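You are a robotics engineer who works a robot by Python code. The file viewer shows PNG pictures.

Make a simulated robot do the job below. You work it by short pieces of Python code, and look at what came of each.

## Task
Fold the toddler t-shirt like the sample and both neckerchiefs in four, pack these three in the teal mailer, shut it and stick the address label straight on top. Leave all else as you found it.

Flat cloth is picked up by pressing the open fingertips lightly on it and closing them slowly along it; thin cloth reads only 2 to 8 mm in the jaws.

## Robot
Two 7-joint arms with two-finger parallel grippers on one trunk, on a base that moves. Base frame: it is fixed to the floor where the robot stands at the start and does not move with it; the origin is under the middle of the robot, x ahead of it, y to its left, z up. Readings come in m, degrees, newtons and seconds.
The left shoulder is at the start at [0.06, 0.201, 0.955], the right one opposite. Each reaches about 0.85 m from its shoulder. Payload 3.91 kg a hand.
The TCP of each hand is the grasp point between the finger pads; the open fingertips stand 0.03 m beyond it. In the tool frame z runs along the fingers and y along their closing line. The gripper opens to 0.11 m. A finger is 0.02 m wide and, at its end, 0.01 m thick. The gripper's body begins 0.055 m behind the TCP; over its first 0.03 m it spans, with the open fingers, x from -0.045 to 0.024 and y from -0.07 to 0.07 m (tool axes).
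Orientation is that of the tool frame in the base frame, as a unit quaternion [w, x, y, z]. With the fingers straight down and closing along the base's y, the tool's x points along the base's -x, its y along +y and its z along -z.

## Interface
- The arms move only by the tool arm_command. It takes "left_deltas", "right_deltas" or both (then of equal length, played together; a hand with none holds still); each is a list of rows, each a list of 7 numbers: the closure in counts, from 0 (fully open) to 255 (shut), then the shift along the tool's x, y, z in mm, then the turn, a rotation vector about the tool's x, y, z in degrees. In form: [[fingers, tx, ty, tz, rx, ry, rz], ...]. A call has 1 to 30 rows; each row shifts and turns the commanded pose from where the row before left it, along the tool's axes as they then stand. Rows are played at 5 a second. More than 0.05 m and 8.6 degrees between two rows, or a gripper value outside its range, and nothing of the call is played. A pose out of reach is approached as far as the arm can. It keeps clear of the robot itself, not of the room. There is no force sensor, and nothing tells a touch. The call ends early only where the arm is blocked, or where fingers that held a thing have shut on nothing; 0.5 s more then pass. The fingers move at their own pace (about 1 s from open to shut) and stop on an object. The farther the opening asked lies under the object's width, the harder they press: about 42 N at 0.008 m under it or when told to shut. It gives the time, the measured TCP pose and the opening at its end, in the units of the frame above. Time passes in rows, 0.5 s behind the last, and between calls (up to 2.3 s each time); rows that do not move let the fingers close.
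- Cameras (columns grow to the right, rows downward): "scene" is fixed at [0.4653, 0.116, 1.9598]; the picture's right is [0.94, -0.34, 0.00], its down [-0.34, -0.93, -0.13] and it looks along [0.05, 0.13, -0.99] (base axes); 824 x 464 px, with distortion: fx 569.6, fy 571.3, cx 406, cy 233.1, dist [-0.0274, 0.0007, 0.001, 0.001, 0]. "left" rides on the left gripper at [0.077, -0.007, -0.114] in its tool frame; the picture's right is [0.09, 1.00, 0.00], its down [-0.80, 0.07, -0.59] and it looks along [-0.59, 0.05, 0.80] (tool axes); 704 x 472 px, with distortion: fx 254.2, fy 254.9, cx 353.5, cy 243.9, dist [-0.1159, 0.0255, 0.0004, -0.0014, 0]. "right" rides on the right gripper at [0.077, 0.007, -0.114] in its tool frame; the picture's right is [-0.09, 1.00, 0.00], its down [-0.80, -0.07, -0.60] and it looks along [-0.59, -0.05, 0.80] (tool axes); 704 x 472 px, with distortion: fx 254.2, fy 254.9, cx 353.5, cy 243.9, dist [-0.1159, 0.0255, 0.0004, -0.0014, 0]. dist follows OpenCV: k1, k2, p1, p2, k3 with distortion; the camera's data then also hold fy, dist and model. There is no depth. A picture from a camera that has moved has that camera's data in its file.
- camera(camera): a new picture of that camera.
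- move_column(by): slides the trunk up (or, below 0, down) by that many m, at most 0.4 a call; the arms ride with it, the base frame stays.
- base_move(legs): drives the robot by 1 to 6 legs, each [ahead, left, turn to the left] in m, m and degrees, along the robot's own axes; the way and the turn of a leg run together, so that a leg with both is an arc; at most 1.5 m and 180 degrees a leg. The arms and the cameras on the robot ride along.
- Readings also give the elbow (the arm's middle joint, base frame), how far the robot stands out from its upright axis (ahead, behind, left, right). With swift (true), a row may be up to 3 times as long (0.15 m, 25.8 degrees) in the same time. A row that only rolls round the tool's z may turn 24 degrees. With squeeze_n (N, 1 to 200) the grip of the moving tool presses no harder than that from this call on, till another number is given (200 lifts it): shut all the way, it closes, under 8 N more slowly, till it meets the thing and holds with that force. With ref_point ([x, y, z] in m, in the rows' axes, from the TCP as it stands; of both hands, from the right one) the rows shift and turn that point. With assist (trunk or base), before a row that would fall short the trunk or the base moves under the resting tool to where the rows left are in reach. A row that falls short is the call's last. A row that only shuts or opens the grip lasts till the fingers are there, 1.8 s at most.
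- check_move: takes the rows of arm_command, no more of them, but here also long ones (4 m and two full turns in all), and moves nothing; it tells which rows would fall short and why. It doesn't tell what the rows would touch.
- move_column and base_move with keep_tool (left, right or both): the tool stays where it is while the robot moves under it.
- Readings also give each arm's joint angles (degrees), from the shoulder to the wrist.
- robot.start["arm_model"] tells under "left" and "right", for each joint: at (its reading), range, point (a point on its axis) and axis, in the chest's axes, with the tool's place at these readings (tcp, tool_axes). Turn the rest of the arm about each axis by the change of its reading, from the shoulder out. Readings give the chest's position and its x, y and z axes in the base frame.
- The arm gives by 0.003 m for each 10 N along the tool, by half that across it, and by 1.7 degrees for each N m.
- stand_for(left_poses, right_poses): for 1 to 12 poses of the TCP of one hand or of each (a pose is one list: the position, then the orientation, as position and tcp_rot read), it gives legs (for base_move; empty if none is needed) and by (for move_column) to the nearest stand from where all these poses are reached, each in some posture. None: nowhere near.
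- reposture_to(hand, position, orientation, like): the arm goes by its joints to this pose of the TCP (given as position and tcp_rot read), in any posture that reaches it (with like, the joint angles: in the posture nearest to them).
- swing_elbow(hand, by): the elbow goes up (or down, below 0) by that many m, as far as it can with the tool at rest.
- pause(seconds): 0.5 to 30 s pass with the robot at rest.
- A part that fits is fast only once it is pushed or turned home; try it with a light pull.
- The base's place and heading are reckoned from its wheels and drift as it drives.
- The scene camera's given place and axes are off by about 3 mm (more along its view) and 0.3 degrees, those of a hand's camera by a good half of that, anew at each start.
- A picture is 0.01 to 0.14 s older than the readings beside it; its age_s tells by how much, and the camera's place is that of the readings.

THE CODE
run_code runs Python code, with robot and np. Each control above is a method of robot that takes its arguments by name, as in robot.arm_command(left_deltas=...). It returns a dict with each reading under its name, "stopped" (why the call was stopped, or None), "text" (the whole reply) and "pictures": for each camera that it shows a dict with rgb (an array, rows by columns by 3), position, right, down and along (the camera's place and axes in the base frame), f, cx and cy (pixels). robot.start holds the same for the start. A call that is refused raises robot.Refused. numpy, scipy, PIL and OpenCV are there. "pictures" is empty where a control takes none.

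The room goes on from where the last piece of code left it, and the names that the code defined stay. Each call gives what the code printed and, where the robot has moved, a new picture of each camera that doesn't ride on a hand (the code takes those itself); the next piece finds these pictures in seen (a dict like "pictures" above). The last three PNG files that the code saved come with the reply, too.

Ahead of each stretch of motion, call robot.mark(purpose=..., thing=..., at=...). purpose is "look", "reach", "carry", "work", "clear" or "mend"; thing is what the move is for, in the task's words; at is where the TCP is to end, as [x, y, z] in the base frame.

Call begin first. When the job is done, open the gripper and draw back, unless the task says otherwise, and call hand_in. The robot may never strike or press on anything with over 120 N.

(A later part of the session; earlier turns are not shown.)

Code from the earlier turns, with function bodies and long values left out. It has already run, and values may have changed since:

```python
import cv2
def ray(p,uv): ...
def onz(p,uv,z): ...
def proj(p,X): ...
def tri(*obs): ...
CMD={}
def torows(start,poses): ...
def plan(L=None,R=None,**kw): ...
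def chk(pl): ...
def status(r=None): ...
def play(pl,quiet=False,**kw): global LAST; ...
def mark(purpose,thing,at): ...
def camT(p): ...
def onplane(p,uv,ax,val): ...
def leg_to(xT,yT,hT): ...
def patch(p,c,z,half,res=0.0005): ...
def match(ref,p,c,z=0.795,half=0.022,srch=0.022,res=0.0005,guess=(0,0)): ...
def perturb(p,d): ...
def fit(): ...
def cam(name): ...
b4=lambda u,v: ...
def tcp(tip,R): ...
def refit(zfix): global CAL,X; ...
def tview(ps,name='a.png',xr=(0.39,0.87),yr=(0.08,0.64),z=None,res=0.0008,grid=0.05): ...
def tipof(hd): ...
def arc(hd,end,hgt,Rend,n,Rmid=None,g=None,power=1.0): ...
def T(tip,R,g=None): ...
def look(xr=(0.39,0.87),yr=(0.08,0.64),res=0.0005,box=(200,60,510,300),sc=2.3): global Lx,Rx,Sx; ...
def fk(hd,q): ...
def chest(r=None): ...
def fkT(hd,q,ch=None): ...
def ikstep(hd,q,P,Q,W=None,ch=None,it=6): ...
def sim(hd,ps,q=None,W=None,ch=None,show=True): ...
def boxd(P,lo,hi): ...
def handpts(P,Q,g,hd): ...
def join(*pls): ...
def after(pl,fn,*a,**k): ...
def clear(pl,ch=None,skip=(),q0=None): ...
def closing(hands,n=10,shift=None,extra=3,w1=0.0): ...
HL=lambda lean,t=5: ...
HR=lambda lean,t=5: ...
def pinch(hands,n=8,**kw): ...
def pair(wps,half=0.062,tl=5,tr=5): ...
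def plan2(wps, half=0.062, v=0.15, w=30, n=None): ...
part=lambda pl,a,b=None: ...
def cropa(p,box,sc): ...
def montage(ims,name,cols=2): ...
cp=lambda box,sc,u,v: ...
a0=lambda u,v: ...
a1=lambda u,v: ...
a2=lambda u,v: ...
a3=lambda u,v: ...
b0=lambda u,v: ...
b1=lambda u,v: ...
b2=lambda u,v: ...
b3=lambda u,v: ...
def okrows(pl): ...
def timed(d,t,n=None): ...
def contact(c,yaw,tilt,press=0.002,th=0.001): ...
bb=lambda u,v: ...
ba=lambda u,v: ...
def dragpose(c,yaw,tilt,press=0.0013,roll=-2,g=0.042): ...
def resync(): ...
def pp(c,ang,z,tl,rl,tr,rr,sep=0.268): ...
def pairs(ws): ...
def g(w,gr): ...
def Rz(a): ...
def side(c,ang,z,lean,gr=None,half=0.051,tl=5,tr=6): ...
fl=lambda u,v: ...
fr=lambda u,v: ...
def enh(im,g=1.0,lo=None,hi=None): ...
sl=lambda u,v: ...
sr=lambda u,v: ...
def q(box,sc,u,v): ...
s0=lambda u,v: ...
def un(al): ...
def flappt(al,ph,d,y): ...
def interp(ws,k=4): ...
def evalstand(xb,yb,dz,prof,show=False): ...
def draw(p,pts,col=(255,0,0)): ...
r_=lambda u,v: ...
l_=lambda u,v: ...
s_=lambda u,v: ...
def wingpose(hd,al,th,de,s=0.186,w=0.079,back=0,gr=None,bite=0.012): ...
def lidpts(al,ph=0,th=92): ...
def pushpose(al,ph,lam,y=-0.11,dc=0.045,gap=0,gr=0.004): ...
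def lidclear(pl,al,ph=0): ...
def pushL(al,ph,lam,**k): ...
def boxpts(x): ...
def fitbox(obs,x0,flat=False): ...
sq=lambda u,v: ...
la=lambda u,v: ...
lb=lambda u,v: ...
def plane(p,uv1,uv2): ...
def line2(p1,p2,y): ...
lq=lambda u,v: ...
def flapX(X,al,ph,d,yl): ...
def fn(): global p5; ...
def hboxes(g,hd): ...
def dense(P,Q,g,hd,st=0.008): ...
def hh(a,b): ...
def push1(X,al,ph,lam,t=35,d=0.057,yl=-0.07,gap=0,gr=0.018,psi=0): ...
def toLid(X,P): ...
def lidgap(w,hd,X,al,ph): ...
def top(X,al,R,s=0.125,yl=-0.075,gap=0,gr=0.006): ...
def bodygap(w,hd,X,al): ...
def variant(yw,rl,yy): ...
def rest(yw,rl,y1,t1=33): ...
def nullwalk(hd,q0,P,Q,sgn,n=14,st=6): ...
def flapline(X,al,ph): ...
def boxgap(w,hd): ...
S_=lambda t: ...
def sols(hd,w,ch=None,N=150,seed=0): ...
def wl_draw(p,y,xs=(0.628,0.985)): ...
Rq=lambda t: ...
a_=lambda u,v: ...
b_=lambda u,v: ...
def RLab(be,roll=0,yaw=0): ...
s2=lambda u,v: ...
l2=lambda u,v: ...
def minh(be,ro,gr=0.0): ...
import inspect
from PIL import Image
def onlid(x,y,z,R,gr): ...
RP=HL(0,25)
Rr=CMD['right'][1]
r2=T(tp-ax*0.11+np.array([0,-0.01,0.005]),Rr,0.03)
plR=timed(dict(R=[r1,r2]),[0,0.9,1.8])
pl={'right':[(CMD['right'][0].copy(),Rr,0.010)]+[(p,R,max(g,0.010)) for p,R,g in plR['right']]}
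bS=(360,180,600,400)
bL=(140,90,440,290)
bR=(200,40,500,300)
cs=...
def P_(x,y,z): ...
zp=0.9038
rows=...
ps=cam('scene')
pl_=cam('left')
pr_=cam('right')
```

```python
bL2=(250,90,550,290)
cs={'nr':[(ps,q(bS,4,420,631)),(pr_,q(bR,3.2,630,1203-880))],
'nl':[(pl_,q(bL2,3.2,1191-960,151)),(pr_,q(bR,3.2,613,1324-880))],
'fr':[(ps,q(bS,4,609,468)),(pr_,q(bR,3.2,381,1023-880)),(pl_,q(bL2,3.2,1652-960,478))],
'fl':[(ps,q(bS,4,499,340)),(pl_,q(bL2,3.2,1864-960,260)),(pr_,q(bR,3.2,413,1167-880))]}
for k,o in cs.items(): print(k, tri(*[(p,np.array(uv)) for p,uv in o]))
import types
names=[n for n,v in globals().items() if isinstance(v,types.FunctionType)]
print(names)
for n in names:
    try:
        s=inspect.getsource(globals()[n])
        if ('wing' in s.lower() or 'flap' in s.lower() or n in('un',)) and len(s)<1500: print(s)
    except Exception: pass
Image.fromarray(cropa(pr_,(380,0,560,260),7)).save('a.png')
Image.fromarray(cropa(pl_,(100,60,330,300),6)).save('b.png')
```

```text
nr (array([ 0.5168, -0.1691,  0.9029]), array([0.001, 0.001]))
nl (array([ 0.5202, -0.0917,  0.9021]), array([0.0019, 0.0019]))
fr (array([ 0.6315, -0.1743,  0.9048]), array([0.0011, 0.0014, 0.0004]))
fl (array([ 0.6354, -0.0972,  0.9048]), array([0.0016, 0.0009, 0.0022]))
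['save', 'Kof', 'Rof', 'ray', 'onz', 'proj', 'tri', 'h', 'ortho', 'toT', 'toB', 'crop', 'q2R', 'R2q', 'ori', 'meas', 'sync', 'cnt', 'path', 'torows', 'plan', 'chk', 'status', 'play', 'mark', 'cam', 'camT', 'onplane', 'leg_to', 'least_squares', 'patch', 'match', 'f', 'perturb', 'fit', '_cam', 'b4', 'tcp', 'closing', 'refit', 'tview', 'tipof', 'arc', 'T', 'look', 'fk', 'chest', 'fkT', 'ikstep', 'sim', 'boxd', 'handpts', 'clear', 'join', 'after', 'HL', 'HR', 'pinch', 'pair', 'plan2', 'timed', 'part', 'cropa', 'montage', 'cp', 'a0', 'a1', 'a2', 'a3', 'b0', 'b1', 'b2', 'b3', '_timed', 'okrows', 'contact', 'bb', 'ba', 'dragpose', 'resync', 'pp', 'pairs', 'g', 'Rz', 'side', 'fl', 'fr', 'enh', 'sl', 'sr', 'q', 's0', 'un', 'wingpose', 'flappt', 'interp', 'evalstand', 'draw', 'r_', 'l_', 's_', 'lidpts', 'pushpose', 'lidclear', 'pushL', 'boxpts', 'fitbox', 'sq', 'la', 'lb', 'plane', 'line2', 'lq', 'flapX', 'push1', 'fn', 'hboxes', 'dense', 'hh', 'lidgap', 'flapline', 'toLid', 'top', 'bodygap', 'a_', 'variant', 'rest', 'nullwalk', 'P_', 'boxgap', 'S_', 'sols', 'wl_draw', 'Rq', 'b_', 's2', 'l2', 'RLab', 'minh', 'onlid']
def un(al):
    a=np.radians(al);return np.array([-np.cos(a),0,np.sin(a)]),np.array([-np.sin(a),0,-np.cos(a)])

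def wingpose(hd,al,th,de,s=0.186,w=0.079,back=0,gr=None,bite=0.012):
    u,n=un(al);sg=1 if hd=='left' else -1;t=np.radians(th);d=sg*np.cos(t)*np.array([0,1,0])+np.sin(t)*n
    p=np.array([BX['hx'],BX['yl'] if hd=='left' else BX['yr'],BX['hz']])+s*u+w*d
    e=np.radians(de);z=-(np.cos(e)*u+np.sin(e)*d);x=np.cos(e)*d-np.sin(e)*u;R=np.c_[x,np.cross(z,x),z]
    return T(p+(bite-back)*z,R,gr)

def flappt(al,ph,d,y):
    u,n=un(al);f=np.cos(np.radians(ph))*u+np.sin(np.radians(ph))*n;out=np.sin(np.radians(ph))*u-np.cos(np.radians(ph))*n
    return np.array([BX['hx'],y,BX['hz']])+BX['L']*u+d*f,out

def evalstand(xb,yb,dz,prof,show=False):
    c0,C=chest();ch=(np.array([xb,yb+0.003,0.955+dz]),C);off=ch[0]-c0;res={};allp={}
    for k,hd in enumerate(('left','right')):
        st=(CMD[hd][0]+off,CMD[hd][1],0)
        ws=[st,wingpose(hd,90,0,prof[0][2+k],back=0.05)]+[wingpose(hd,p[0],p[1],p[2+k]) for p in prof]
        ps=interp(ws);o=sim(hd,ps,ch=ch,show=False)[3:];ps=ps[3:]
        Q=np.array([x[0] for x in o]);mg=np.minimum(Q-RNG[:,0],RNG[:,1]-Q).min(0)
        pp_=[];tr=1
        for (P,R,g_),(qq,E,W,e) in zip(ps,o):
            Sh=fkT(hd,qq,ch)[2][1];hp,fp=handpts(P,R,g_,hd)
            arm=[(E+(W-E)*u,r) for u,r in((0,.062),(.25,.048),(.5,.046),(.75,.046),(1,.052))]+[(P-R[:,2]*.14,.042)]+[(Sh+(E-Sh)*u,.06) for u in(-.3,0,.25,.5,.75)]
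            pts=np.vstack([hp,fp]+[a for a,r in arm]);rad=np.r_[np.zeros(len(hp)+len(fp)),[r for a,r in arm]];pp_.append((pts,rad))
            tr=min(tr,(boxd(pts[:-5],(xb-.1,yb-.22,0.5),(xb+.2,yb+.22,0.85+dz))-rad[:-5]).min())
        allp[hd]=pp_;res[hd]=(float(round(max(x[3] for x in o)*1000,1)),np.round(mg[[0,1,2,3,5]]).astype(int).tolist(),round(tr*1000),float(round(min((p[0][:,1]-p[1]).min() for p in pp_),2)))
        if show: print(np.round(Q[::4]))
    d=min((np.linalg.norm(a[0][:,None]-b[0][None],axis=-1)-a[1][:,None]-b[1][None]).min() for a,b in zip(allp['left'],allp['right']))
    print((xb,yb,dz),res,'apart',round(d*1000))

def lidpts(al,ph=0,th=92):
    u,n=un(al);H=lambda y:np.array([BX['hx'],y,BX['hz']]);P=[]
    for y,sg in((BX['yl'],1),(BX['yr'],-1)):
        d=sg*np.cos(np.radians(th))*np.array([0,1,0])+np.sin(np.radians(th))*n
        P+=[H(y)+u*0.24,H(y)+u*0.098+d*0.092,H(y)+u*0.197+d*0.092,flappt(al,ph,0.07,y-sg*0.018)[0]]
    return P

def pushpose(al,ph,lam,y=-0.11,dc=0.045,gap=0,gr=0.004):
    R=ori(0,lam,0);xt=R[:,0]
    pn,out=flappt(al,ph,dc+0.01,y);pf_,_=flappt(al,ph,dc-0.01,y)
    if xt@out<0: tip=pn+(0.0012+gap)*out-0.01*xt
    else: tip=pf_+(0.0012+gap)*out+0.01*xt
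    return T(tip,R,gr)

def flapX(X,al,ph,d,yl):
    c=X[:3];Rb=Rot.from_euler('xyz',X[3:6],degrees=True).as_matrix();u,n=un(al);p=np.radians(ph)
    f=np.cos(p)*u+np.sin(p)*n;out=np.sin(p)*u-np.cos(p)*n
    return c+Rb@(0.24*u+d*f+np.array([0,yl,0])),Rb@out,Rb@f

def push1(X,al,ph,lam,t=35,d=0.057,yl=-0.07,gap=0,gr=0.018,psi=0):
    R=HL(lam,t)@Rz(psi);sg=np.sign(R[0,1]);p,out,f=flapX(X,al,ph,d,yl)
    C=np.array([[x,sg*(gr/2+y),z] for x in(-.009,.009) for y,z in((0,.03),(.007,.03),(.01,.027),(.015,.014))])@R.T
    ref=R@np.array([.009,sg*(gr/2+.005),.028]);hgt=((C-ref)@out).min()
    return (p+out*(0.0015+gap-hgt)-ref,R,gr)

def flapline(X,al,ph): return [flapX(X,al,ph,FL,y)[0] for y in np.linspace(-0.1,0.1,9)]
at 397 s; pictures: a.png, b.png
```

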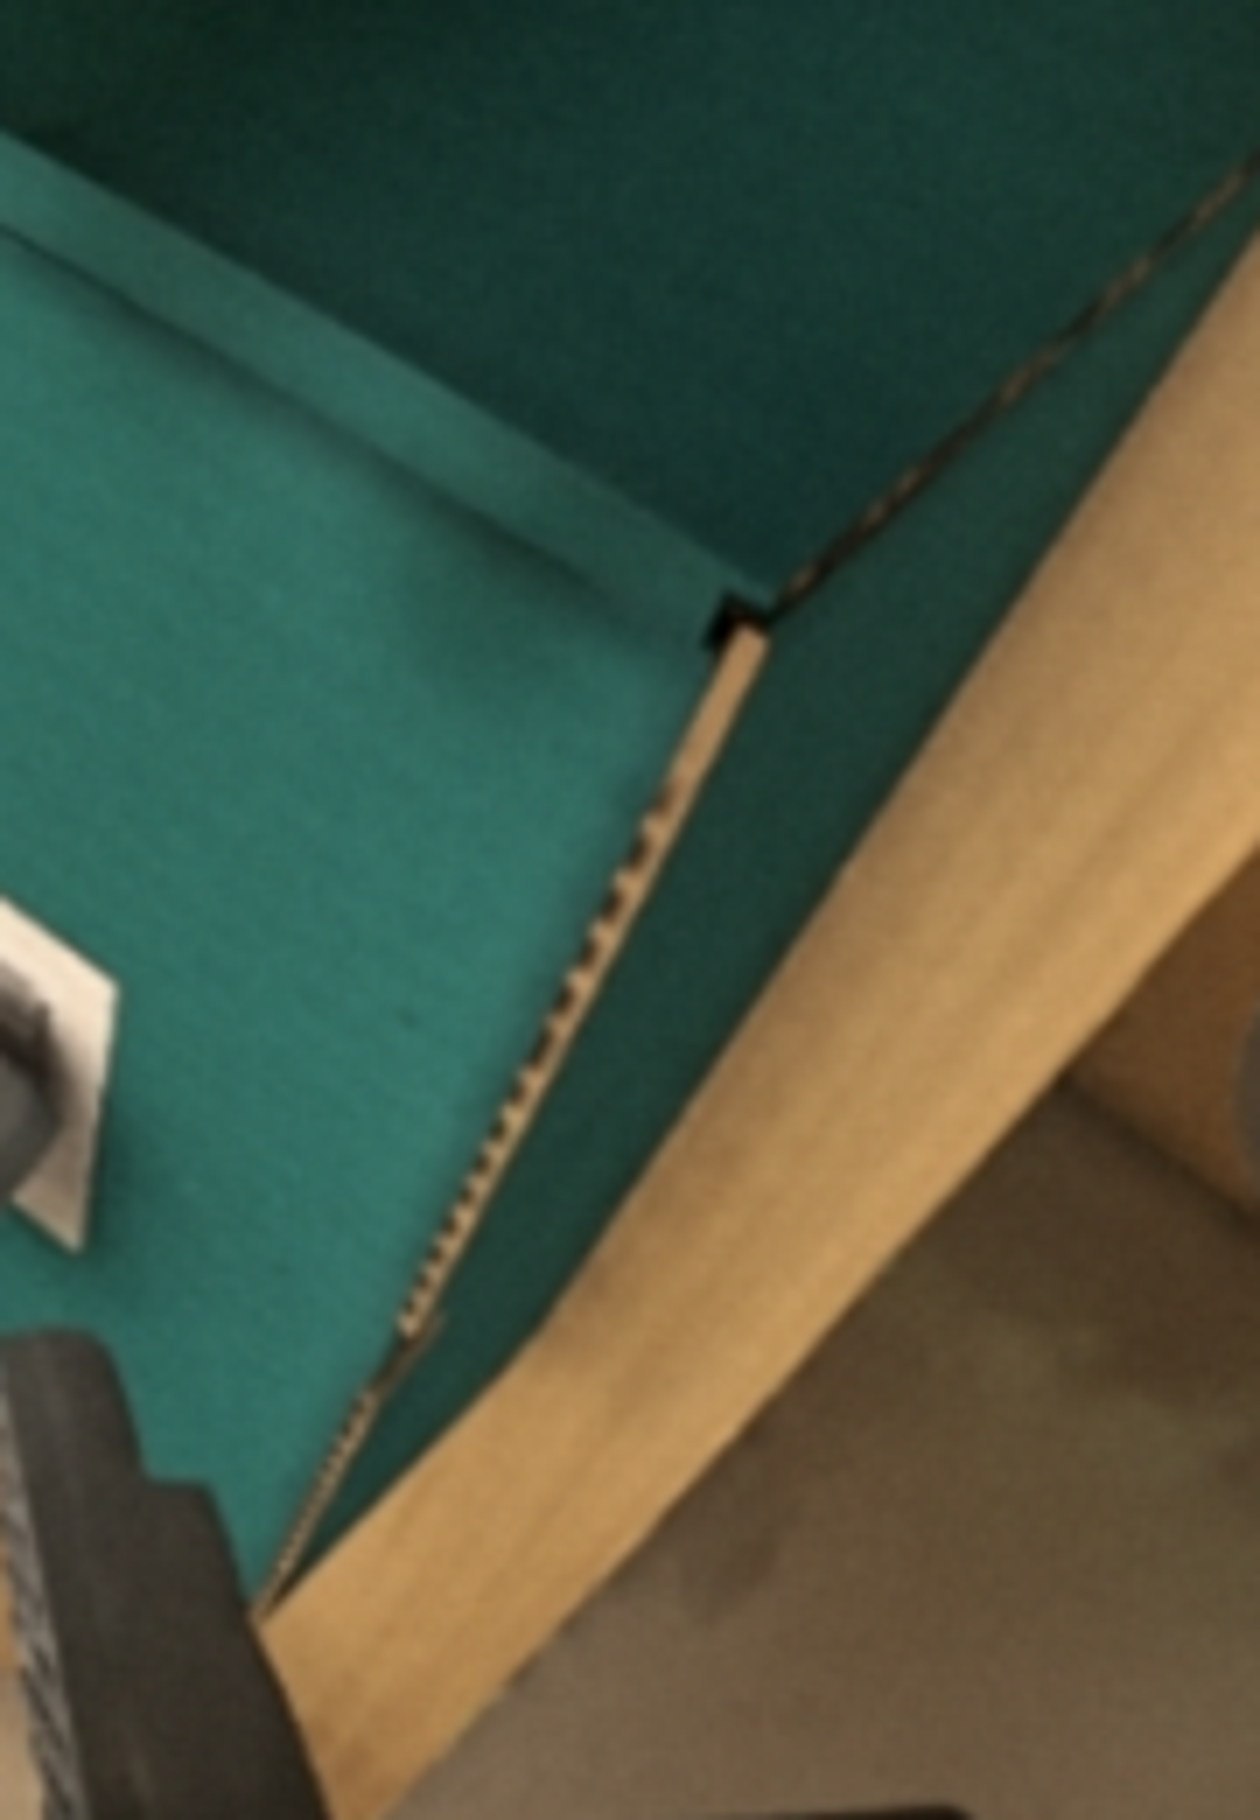

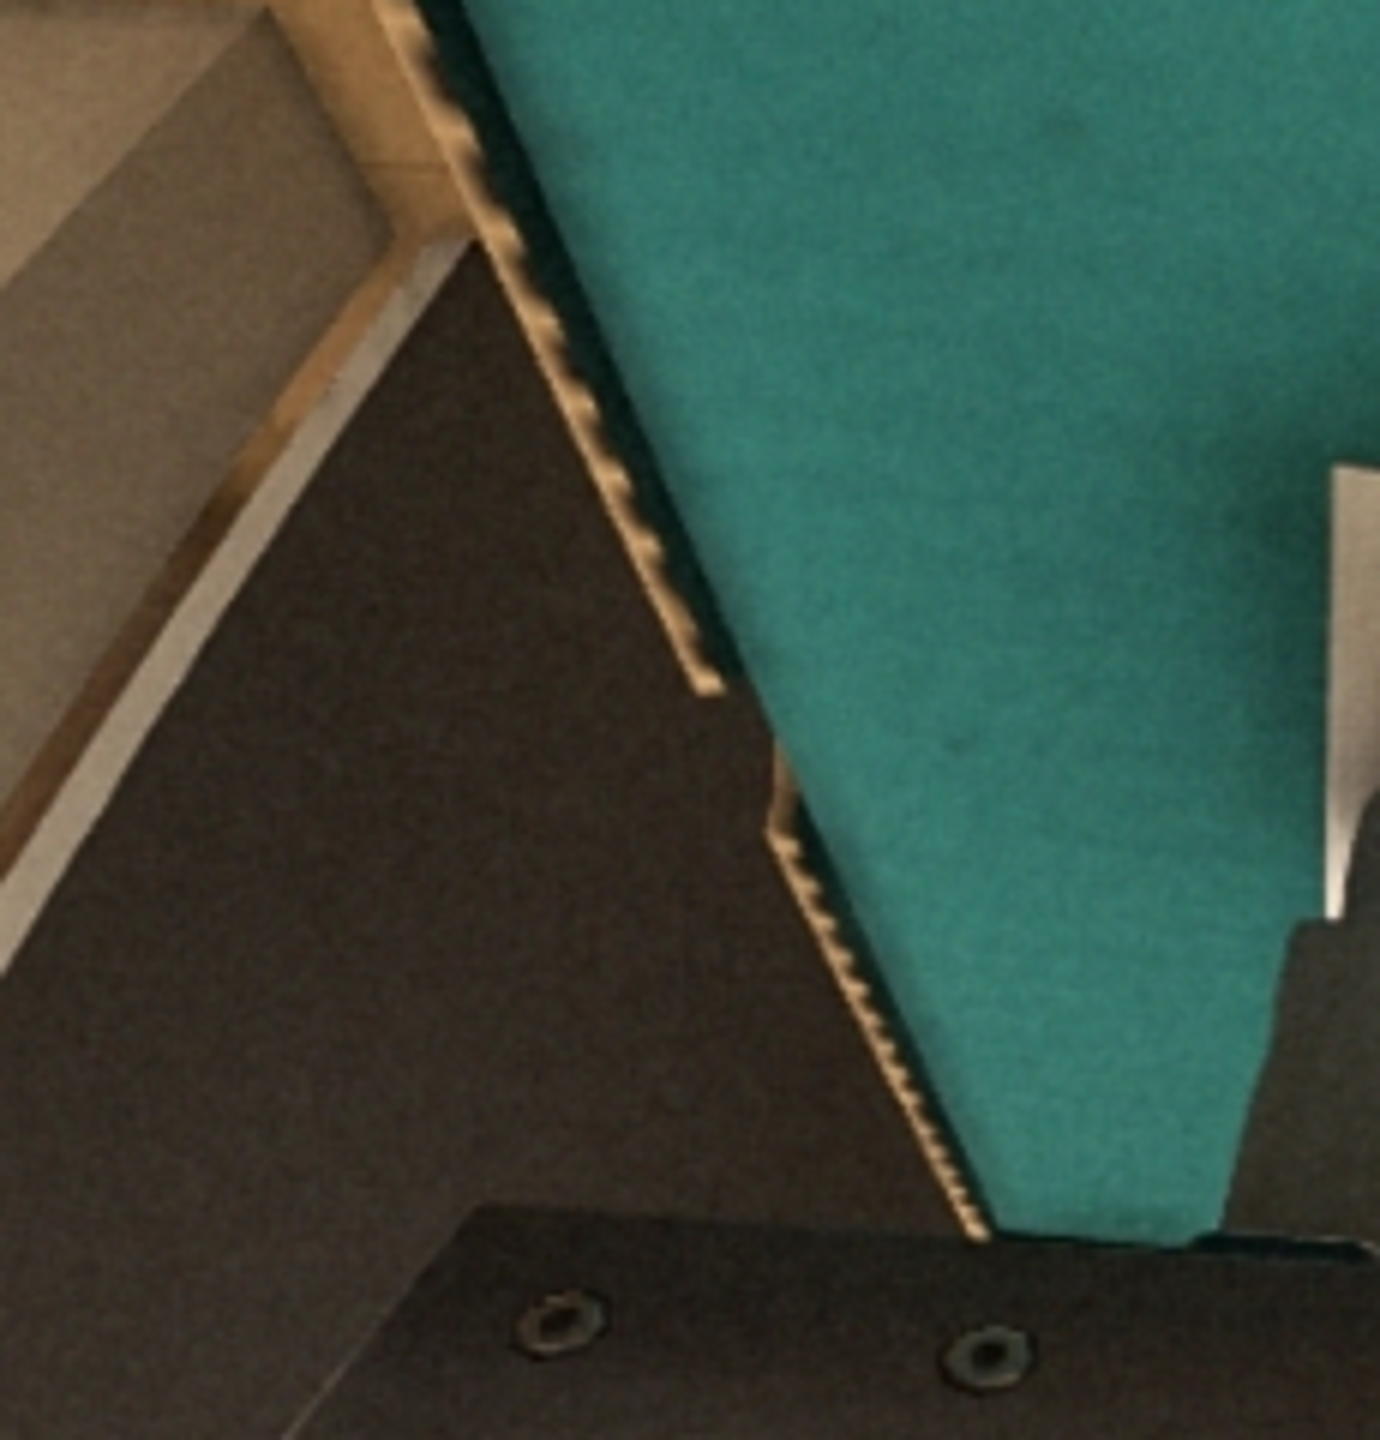

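```python
z2=0.9020
rows=[P_(0.538,-0.1305,z2)]*2
mark('work','address label: press its near end down',rows[-1][0])
play({'left':rows})
ps2=cam('scene'); pl2=cam('left'); pr2=cam('right')
montage([cropa(pr_,(300,60,520,240),4),cropa(pr2,(300,60,520,240),4),cropa(pl_,(150,100,400,280),3.5),cropa(pl2,(150,100,400,280),3.5)],'a.png',2)
```

```text
left T [ 0.5378 -0.1258  0.9337] err mm [-0.2  0.1  0.7] rot 0.3 w 0.0083 elbow [0.4378 0.2048 1.291 ] q [-40.4, 72.7, 12.5, 70.4, -14.7, 34.8, -34.5]
right T [ 0.4541 -0.2455  1.0127] err mm [0.7 0.7 0.2] rot 0.3 w 0.0314 elbow [ 0.1928 -0.258   1.379 ] q [89.1, 21.0, 27.3, 113.6, 43.3, 61.0, 157.3]
t 397.6 stopped None base [0.0616, 0.2016, 22.3] chest [0.0613, 0.2016, 1.1241]
at 398 s; pictures: scene, a.png
```

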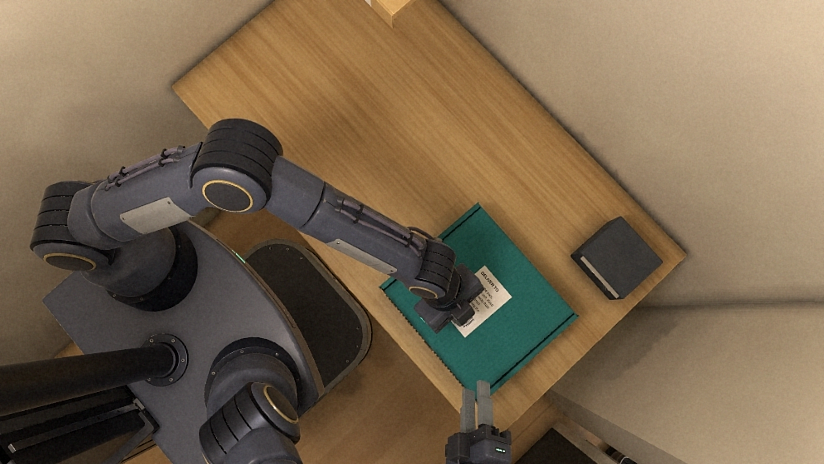

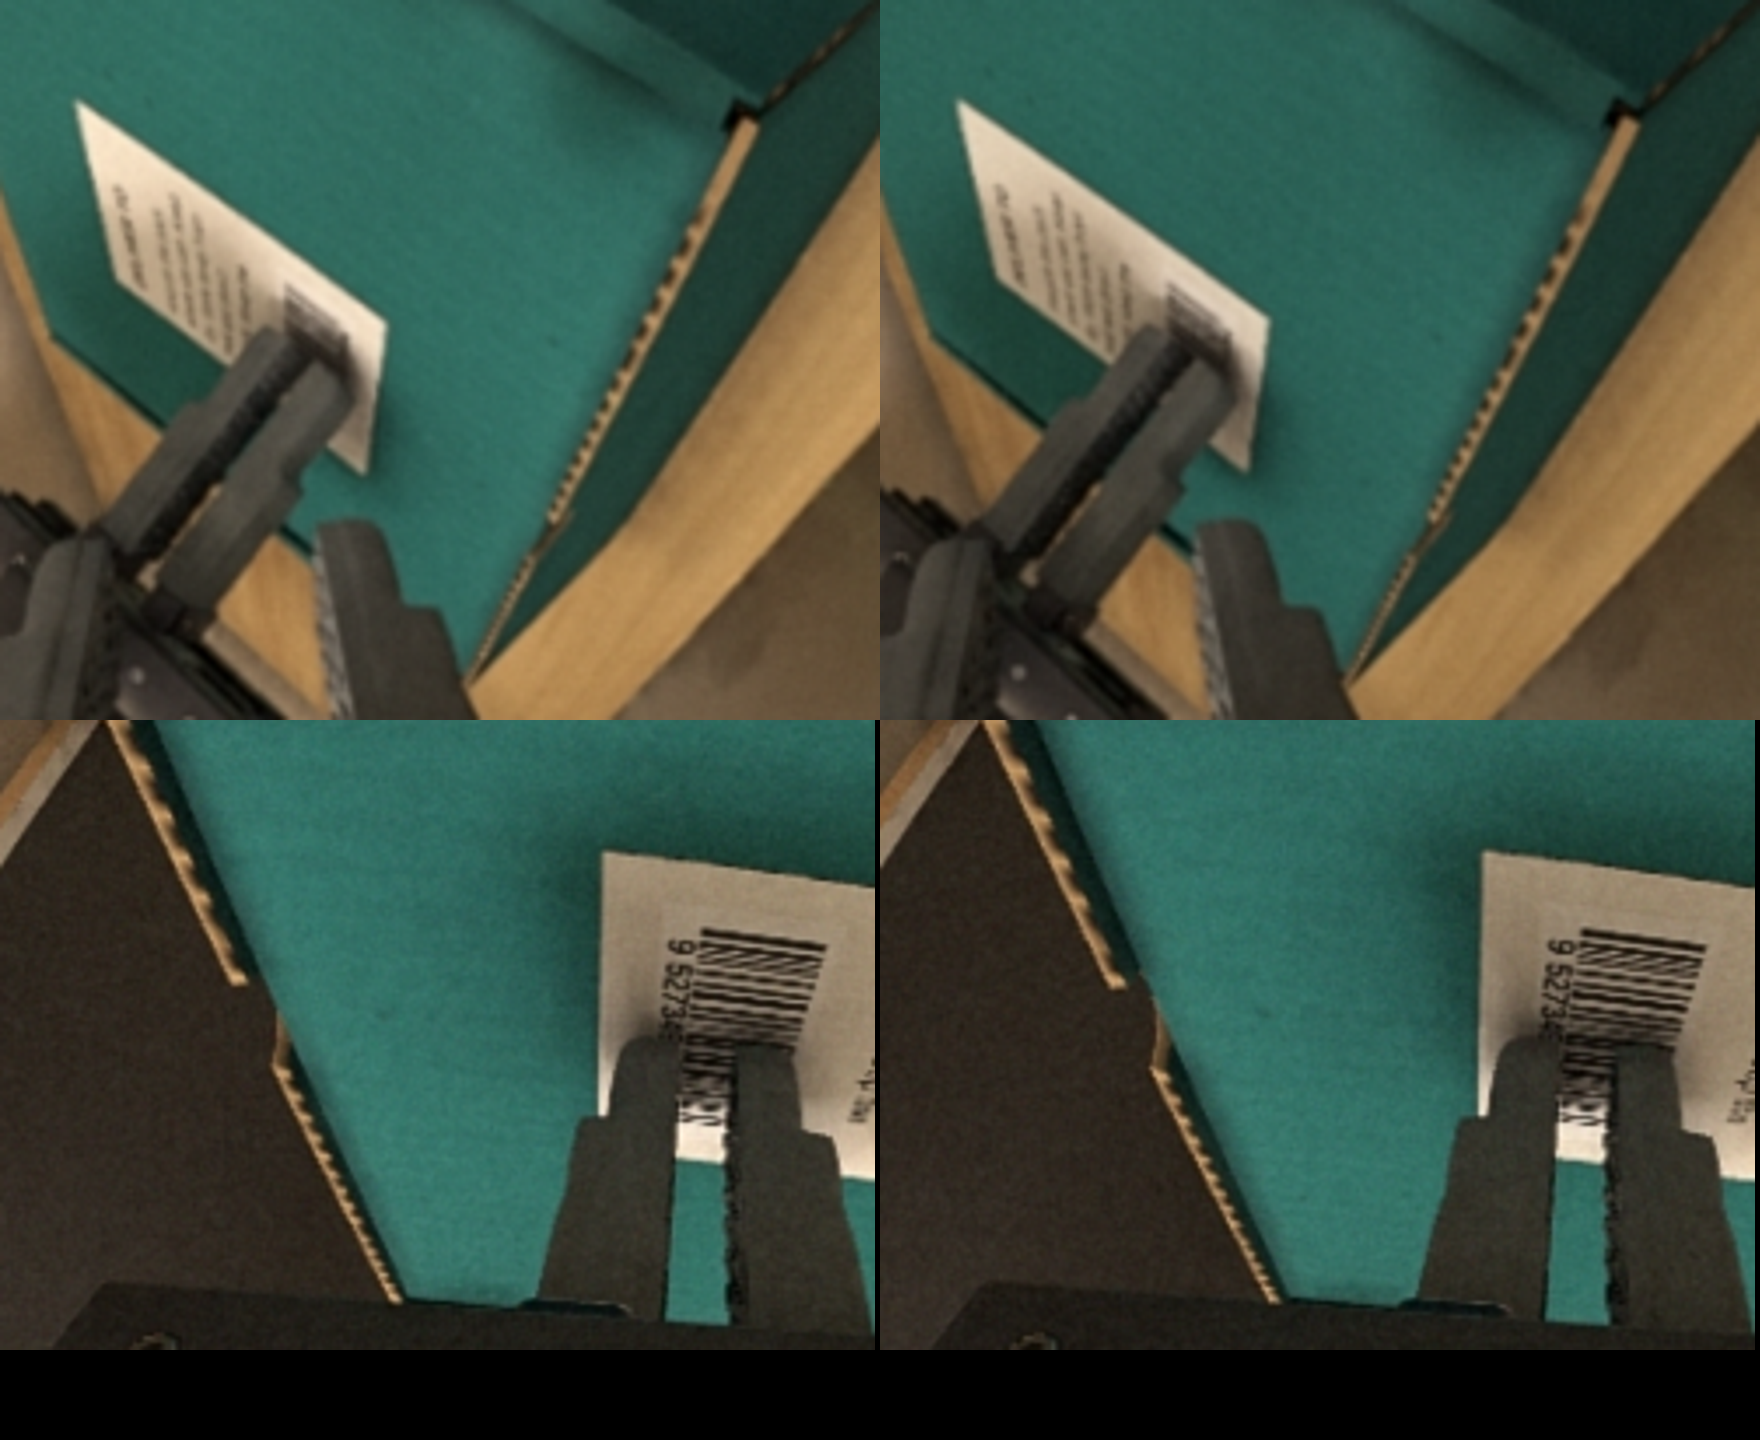

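```python
w=onlid(0.545,-0.105,0.945,RP,0.008)
mark('clear','address label: lift off',w[0])
play(timed(dict(L=[P_(0.538,-0.1295,0.912),w]),[0,0.35,0.9]))
ps3=cam('scene'); pl3=cam('left'); pr3=cam('right')
montage([cropa(pr2,(300,60,520,240),4),cropa(pr3,(300,60,520,240),4),cropa(pl2,(150,100,560,280),2.2),cropa(pl3,(150,100,560,280),2.2)],'a.png',2)
tview([pl3,pr3],'b.png',xr=(0.50,0.65),yr=(-0.19,-0.07),z=0.9045,res=0.00015,grid=0.05)
```

```text
left T [ 0.5446 -0.1002  0.976 ] err mm [-0.4  0.3  0. ] rot 0.3 w 0.0083 elbow [0.4338 0.2345 1.32  ] q [-38.3, 65.7, 13.5, 74.4, -14.3, 37.8, -35.5]
right T [ 0.4541 -0.2456  1.0127] err mm [0.6 0.6 0.2] rot 0.3 w 0.0314 elbow [ 0.1928 -0.258   1.379 ] q [89.2, 21.0, 27.3, 113.5, 43.3, 61.0, 157.3]
t 399.1 stopped None base [0.0616, 0.2015, 22.3] chest [0.0615, 0.2017, 1.1241]
at 399 s; pictures: scene, a.png, b.png
```

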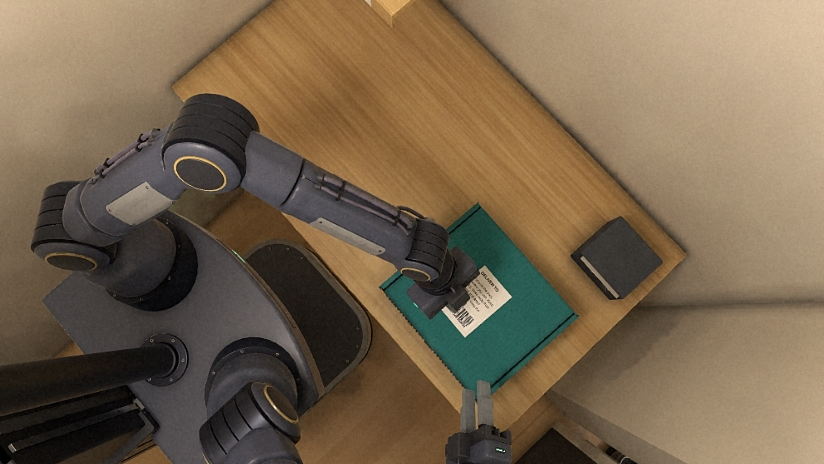

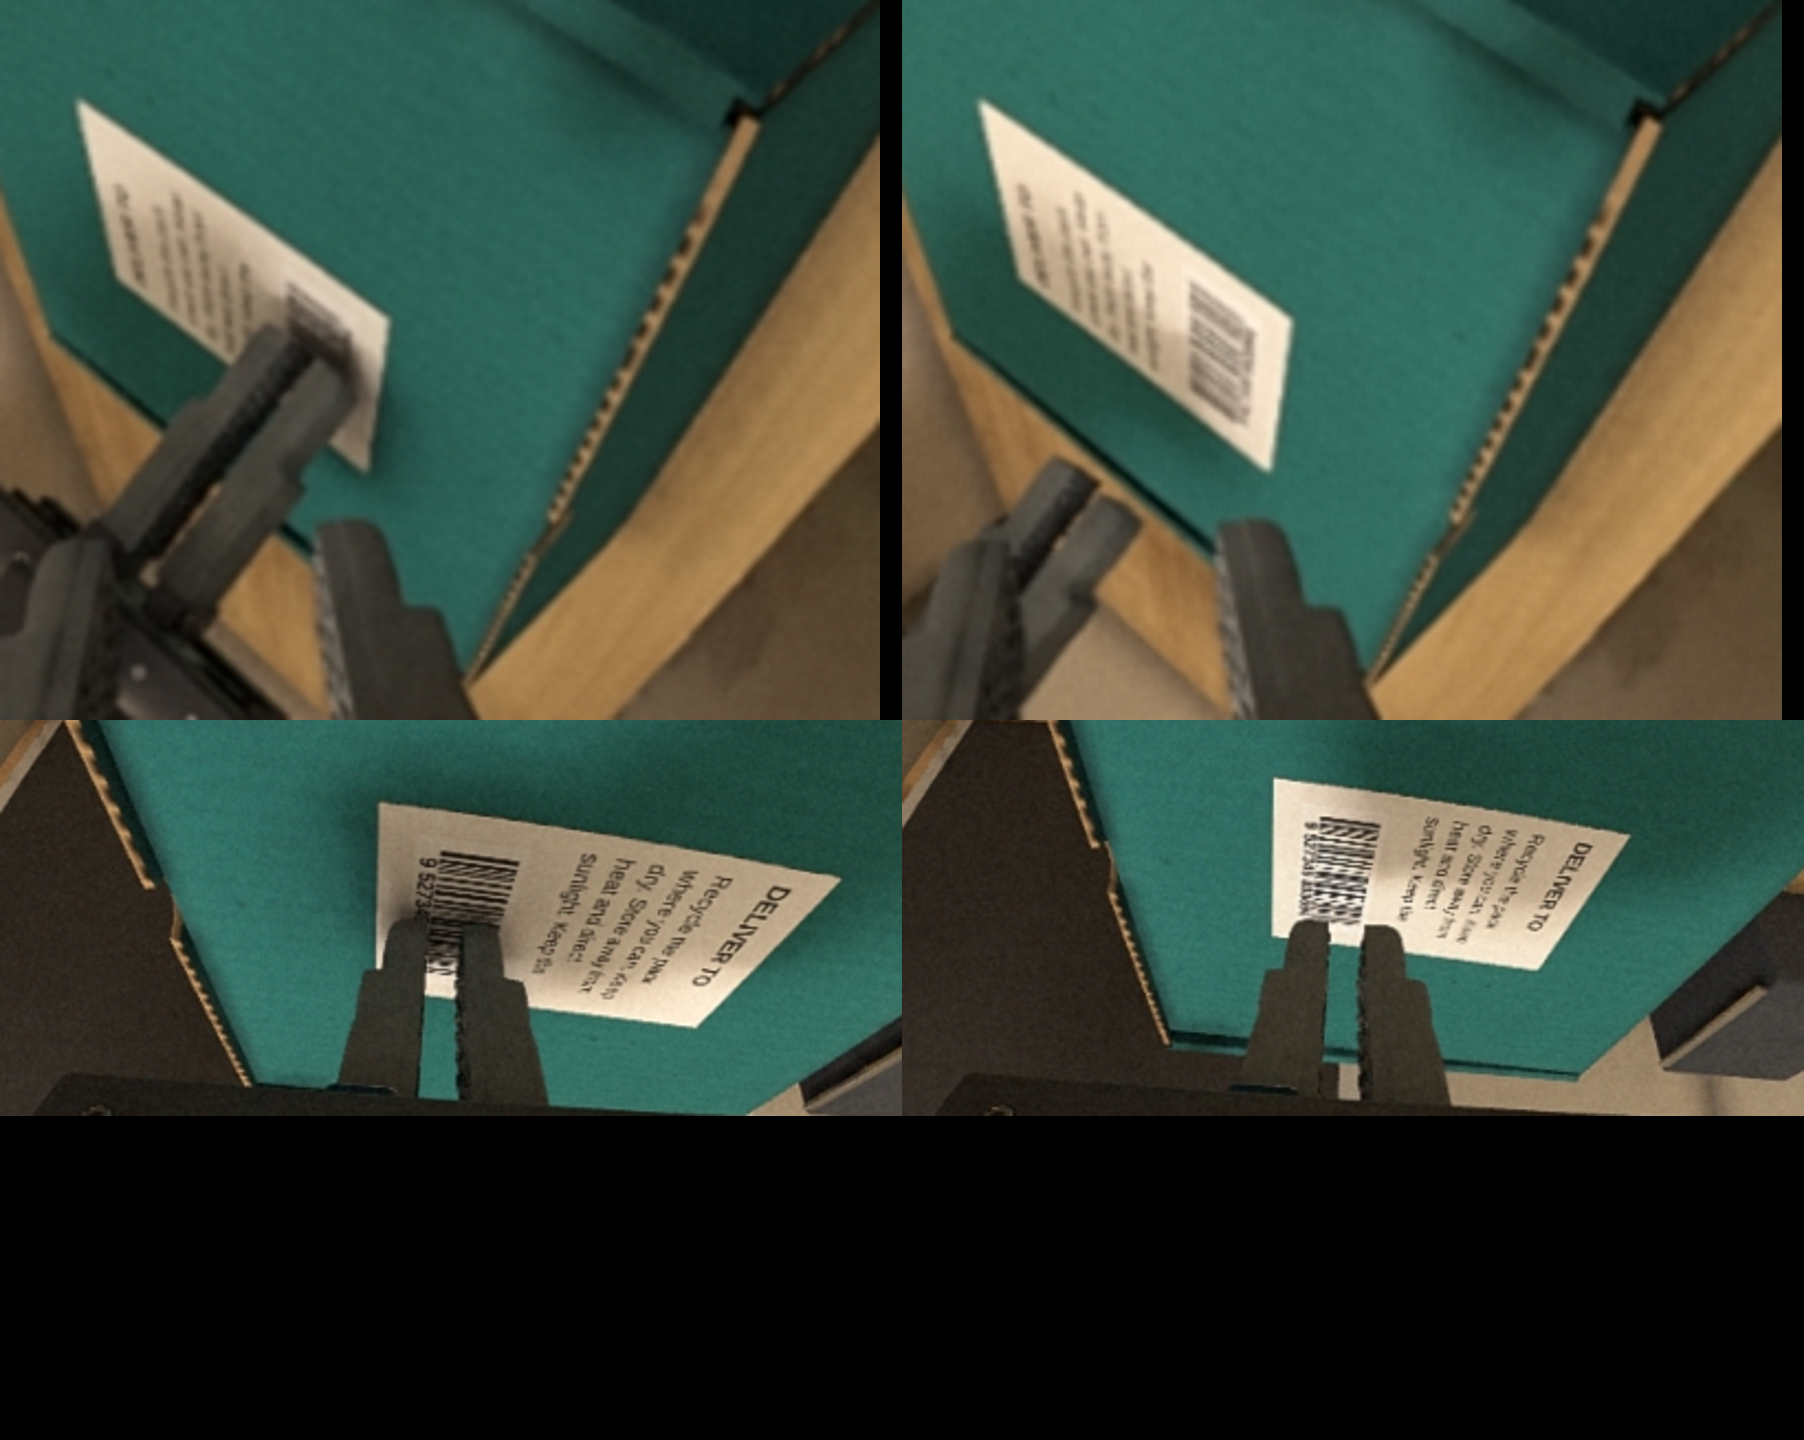

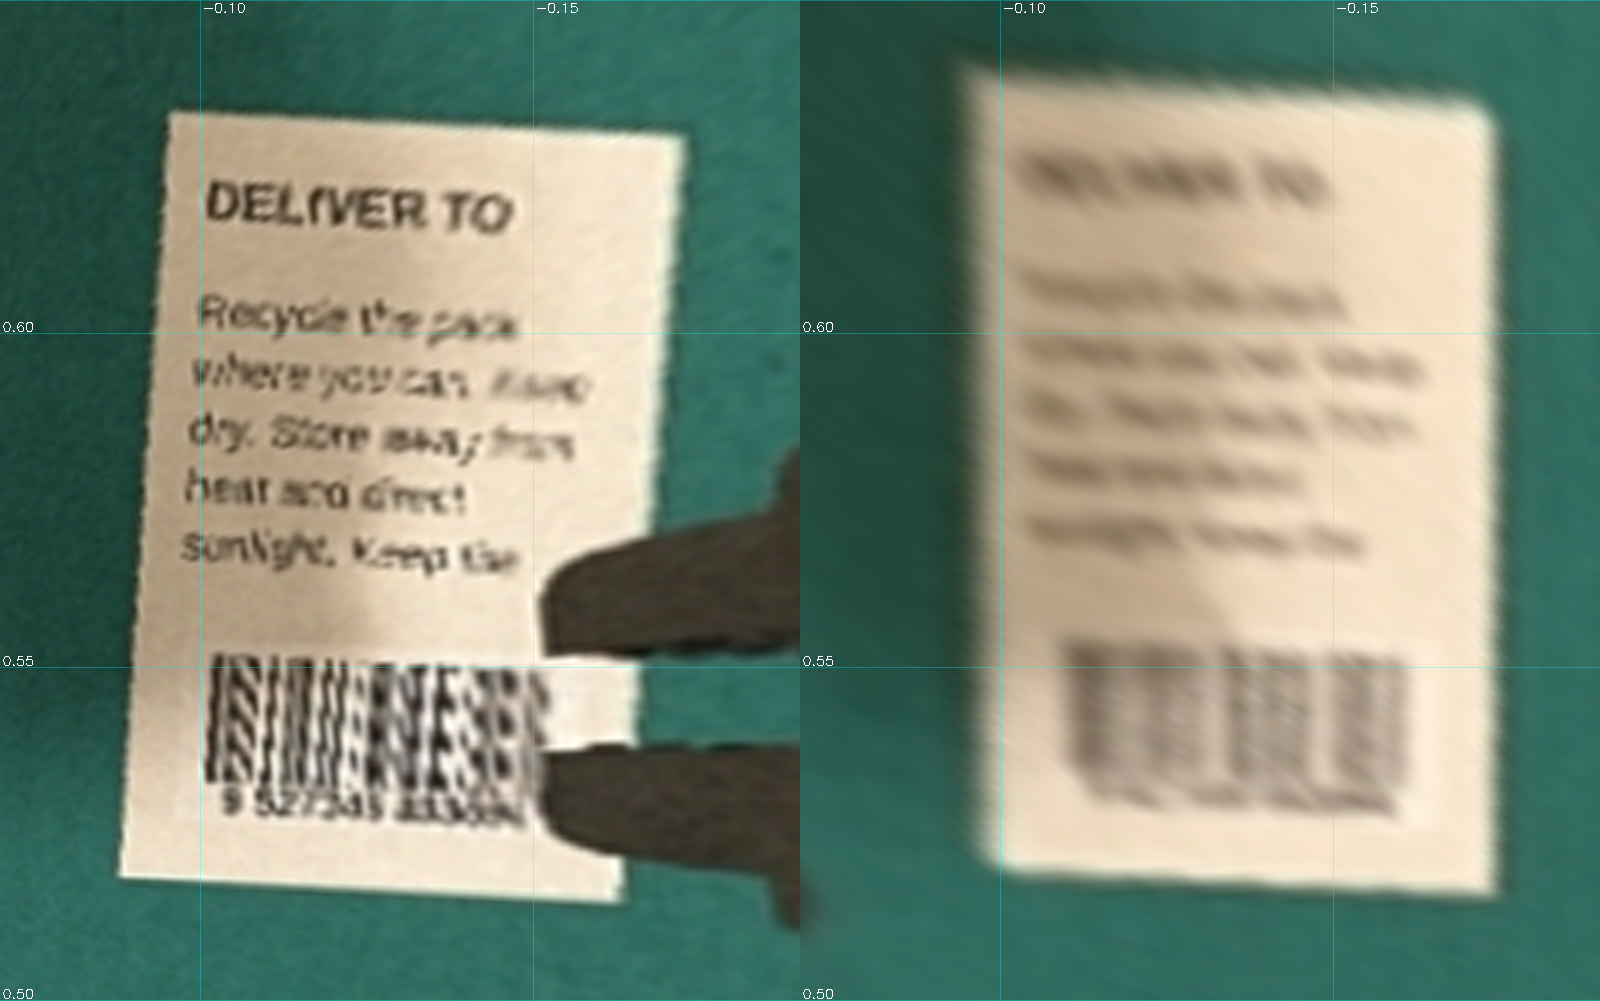

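```python
from scipy.ndimage import map_coordinates
def edgeprof(p,A,B,n=46,w=0.006):
    A=np.array(A);B=np.array(B);g_=p['rgb'][...,0].astype(float)
    a=np.ravel(proj(p,A))[:2];b=np.ravel(proj(p,B))[:2];d=(b-a)/np.linalg.norm(b-a);nn=np.array([-d[1],d[0]])
    out=[]
    for s in np.linspace(0.04,0.96,n):
        c=np.ravel(proj(p,A+(B-A)*s))[:2];t=np.linspace(-5,5,101)
        pr=np.mean([map_coordinates(g_,[(c+d*k)[1]+nn[1]*t,(c+d*k)[0]+nn[0]*t],order=1) for k in(-1,-.5,0,.5,1)],0)
        gd=np.abs(np.gradient(pr));i=np.argmax(np.convolve(gd,np.ones(9),'same'));lo,hi=max(i-15,0),min(i+16,101)
        tt=(gd[lo:hi]*t[lo:hi]).sum()/gd[lo:hi].sum();uv=c+nn*tt
        # height of the edge point if it lies in the vertical plane through A,B
        r=ray(p,uv)[0];o=np.array(p['position']);N=np.cross(B-A,[0,0,1]);X=o+r*((A-o)@N)/(r@N);out.append((X[0],X[2]))
    return np.array(out)
NL=(0.5202,-0.0917,0.9015);FLc=(0.6354,-0.0972,0.9045);NR=(0.5165,-0.1685,0.9015);FR=(0.6315,-0.1743,0.9045)
W=1400;im=np.full((900,W,3),255,'u1')
cases=[('R cam right edge, pressed',pr2,(0.5168,-0.170,0.9015),(0.6315,-0.1755,0.9045)),('R cam right edge, free',pr3,(0.5168,-0.170,0.9015),(0.6315,-0.1755,0.9045)),('R cam left edge free',pr3,(0.5202,-0.095,0.9015),(0.6354,-0.099,0.9045)),('L cam left edge pressed',pl2,(0.5195,-0.089,0.9015),(0.6335,-0.0955,0.9045)),('L cam left edge free',pl3,(0.5195,-0.089,0.9015),(0.6335,-0.0955,0.9045))]
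for k,(nm,p,A,B) in enumerate(cases):
    e=edgeprof(p,A,B);c=np.polyfit(e[:,0],e[:,1],1);r=(e[:,1]-np.polyval(c,e[:,0]))*1000
    print(nm,'slope deg %.2f rms %.3f'%(np.degrees(c[0]),r.std()),'z at .538 %.4f .614 %.4f'%(np.polyval(c,.538),np.polyval(c,.614)))
    y0=90+k*175;cv2.line(im,(0,y0),(W,y0),(200,200,200));cv2.putText(im,nm,(10,y0-60),0,0.7,(0,0,0))
    for x,v in zip(e[:,0],r): cv2.circle(im,(int((x-0.51)/0.13*W),int(y0-v*100)),4,(200,0,0),-1)
for x in(0.5565,0.595): cv2.line(im,(int((x-0.51)/0.13*W),0),(int((x-0.51)/0.13*W),900),(0,0,255))
Image.fromarray(im).save('a.png')
```

```text
R cam right edge, pressed slope deg 1.65 rms 0.047 z at .538 0.9027 .614 0.9049
R cam right edge, free slope deg 1.75 rms 0.045 z at .538 0.9025 .614 0.9048
R cam left edge free slope deg 1.45 rms 0.064 z at .538 0.9035 .614 0.9054
L cam left edge pressed slope deg 0.68 rms 0.094 z at .538 0.9037 .614 0.9046
L cam left edge free slope deg 0.71 rms 0.148 z at .538 0.9031 .614 0.9040
at 399 s; pictures: a.png
```

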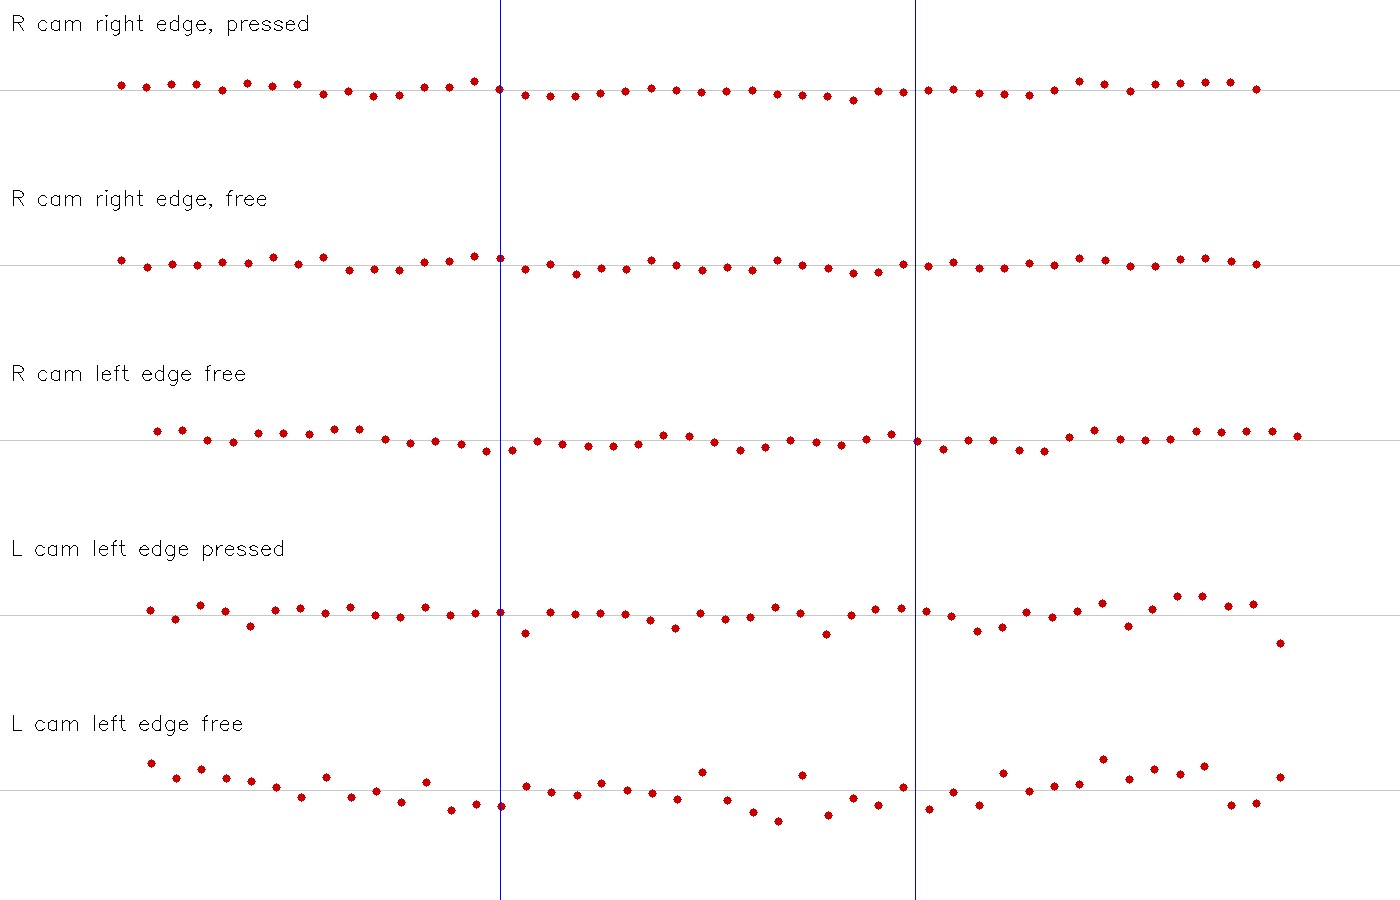

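```python
Lend=T(np.array([0.50,0.19,1.02]),HL(0,12),0.11);Lmid=T(np.array([0.535,-0.02,0.995]),HL(0,22),0.05)
tpR=tipof('right');print(tpR)
for e,Re in(((0.43,-0.33,1.05),Rr),((0.44,-0.36,1.05),Rr),((0.42,-0.30,1.06),Rr)):
    Rend=T(np.array(e),Re,0.11);Rmid=T((np.array(e)+tpR)/2+[0,0,0.005],Re,0.065)
    plx=timed(dict(L=[Lmid,Lend],R=[Rmid,Rend]),[0,0.9,2.2]);clear(plx);print(boxgap(Rend,'right'))
```

```text
[ 0.472  -0.2282  0.9972]
left end q [-18.  25.  11. 114. -16.  47. -50.] elbow [0.3267 0.427  1.4285] max elbow y 0.427 wrist [0.4999 0.2389 1.2499] err 0.0000
    {'box': (43, 0)}
right end q [ 95.  21.  24.  94.  37.  82. 165.] elbow [ 0.1812 -0.2616  1.3775] max elbow y -0.254 wrist [ 0.2847 -0.4704  1.17  ] err 0.0000
    {}
    arms apart 130 0
(124, 378, 198, 215)
left end q [-18.  25.  11. 114. -16.  47. -50.] elbow [0.3267 0.427  1.4285] max elbow y 0.427 wrist [0.4999 0.2389 1.2499] err 0.0000
    {'box': (43, 0)}
right end q [ 93.  25.  23.  86.  36.  84. 168.] elbow [ 0.1841 -0.2796  1.3606] max elbow y -0.259 wrist [ 0.2947 -0.5004  1.17  ] err 0.0000
    {}
    arms apart 132 0
(137, 372, 197, 189)
left end q [-18.  25.  11. 114. -16.  47. -50.] elbow [0.3267 0.427  1.4285] max elbow y 0.427 wrist [0.4999 0.2389 1.2499] err 0.0000
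    {'box': (43, 0)}
right end q [ 96.  16.  24. 101.  39.  81. 162.] elbow [ 0.1806 -0.2371  1.3971] max elbow y -0.237 wrist [ 0.2747 -0.4404  1.18  ] err 0.0000
    {}
    arms apart 128 0
(125, 392, 209, 241)
at 399 s; pictures: none, as the robot has not moved
```

```python
e=np.array((0.425,-0.31,1.055));Rend=T(e,Rr,0.11);Rmid=T((e+tpR)/2+[0,0,0.005],Rr,0.065)
plx=timed(dict(L=[Lmid,Lend],R=[Rmid,Rend]),[0,0.9,2.2])
mark('clear','teal mailer: hands clear',Lend[0])
play(plx)
ps=cam('scene'); pl_=cam('left'); pr_=cam('right')
tview([ps],'a.png',xr=(0.42,0.74),yr=(-0.31,0.03),z=0.905,res=0.0004,grid=0.05)
montage([pl_['rgb'],pr_['rgb']],'b.png',2)
s0_=robot.start['pictures']['scene']['rgb']
montage([s0_,ps['rgb']],'c.png',2)
```

```text
left T [0.5004 0.1974 1.048 ] err mm [ 0.4  1.1 -1.3] rot 0.1 w 0.1101 elbow [0.3261 0.4286 1.429 ] q [-19.1, 24.8, 10.2, 114.1, -15.8, 46.3, -49.9]
right T [ 0.4073 -0.3276  1.0706] err mm [0.9 0.3 0.3] rot 0.1 w 0.1101 elbow [ 0.182  -0.2449  1.391 ] q [94.5, 18.1, 22.4, 98.4, 38.7, 81.3, 162.4]
t 402.1 stopped None base [0.0616, 0.2015, 22.3] chest [0.0609, 0.2022, 1.1251]
at 402 s; pictures: scene, a.png, b.png, c.png
```

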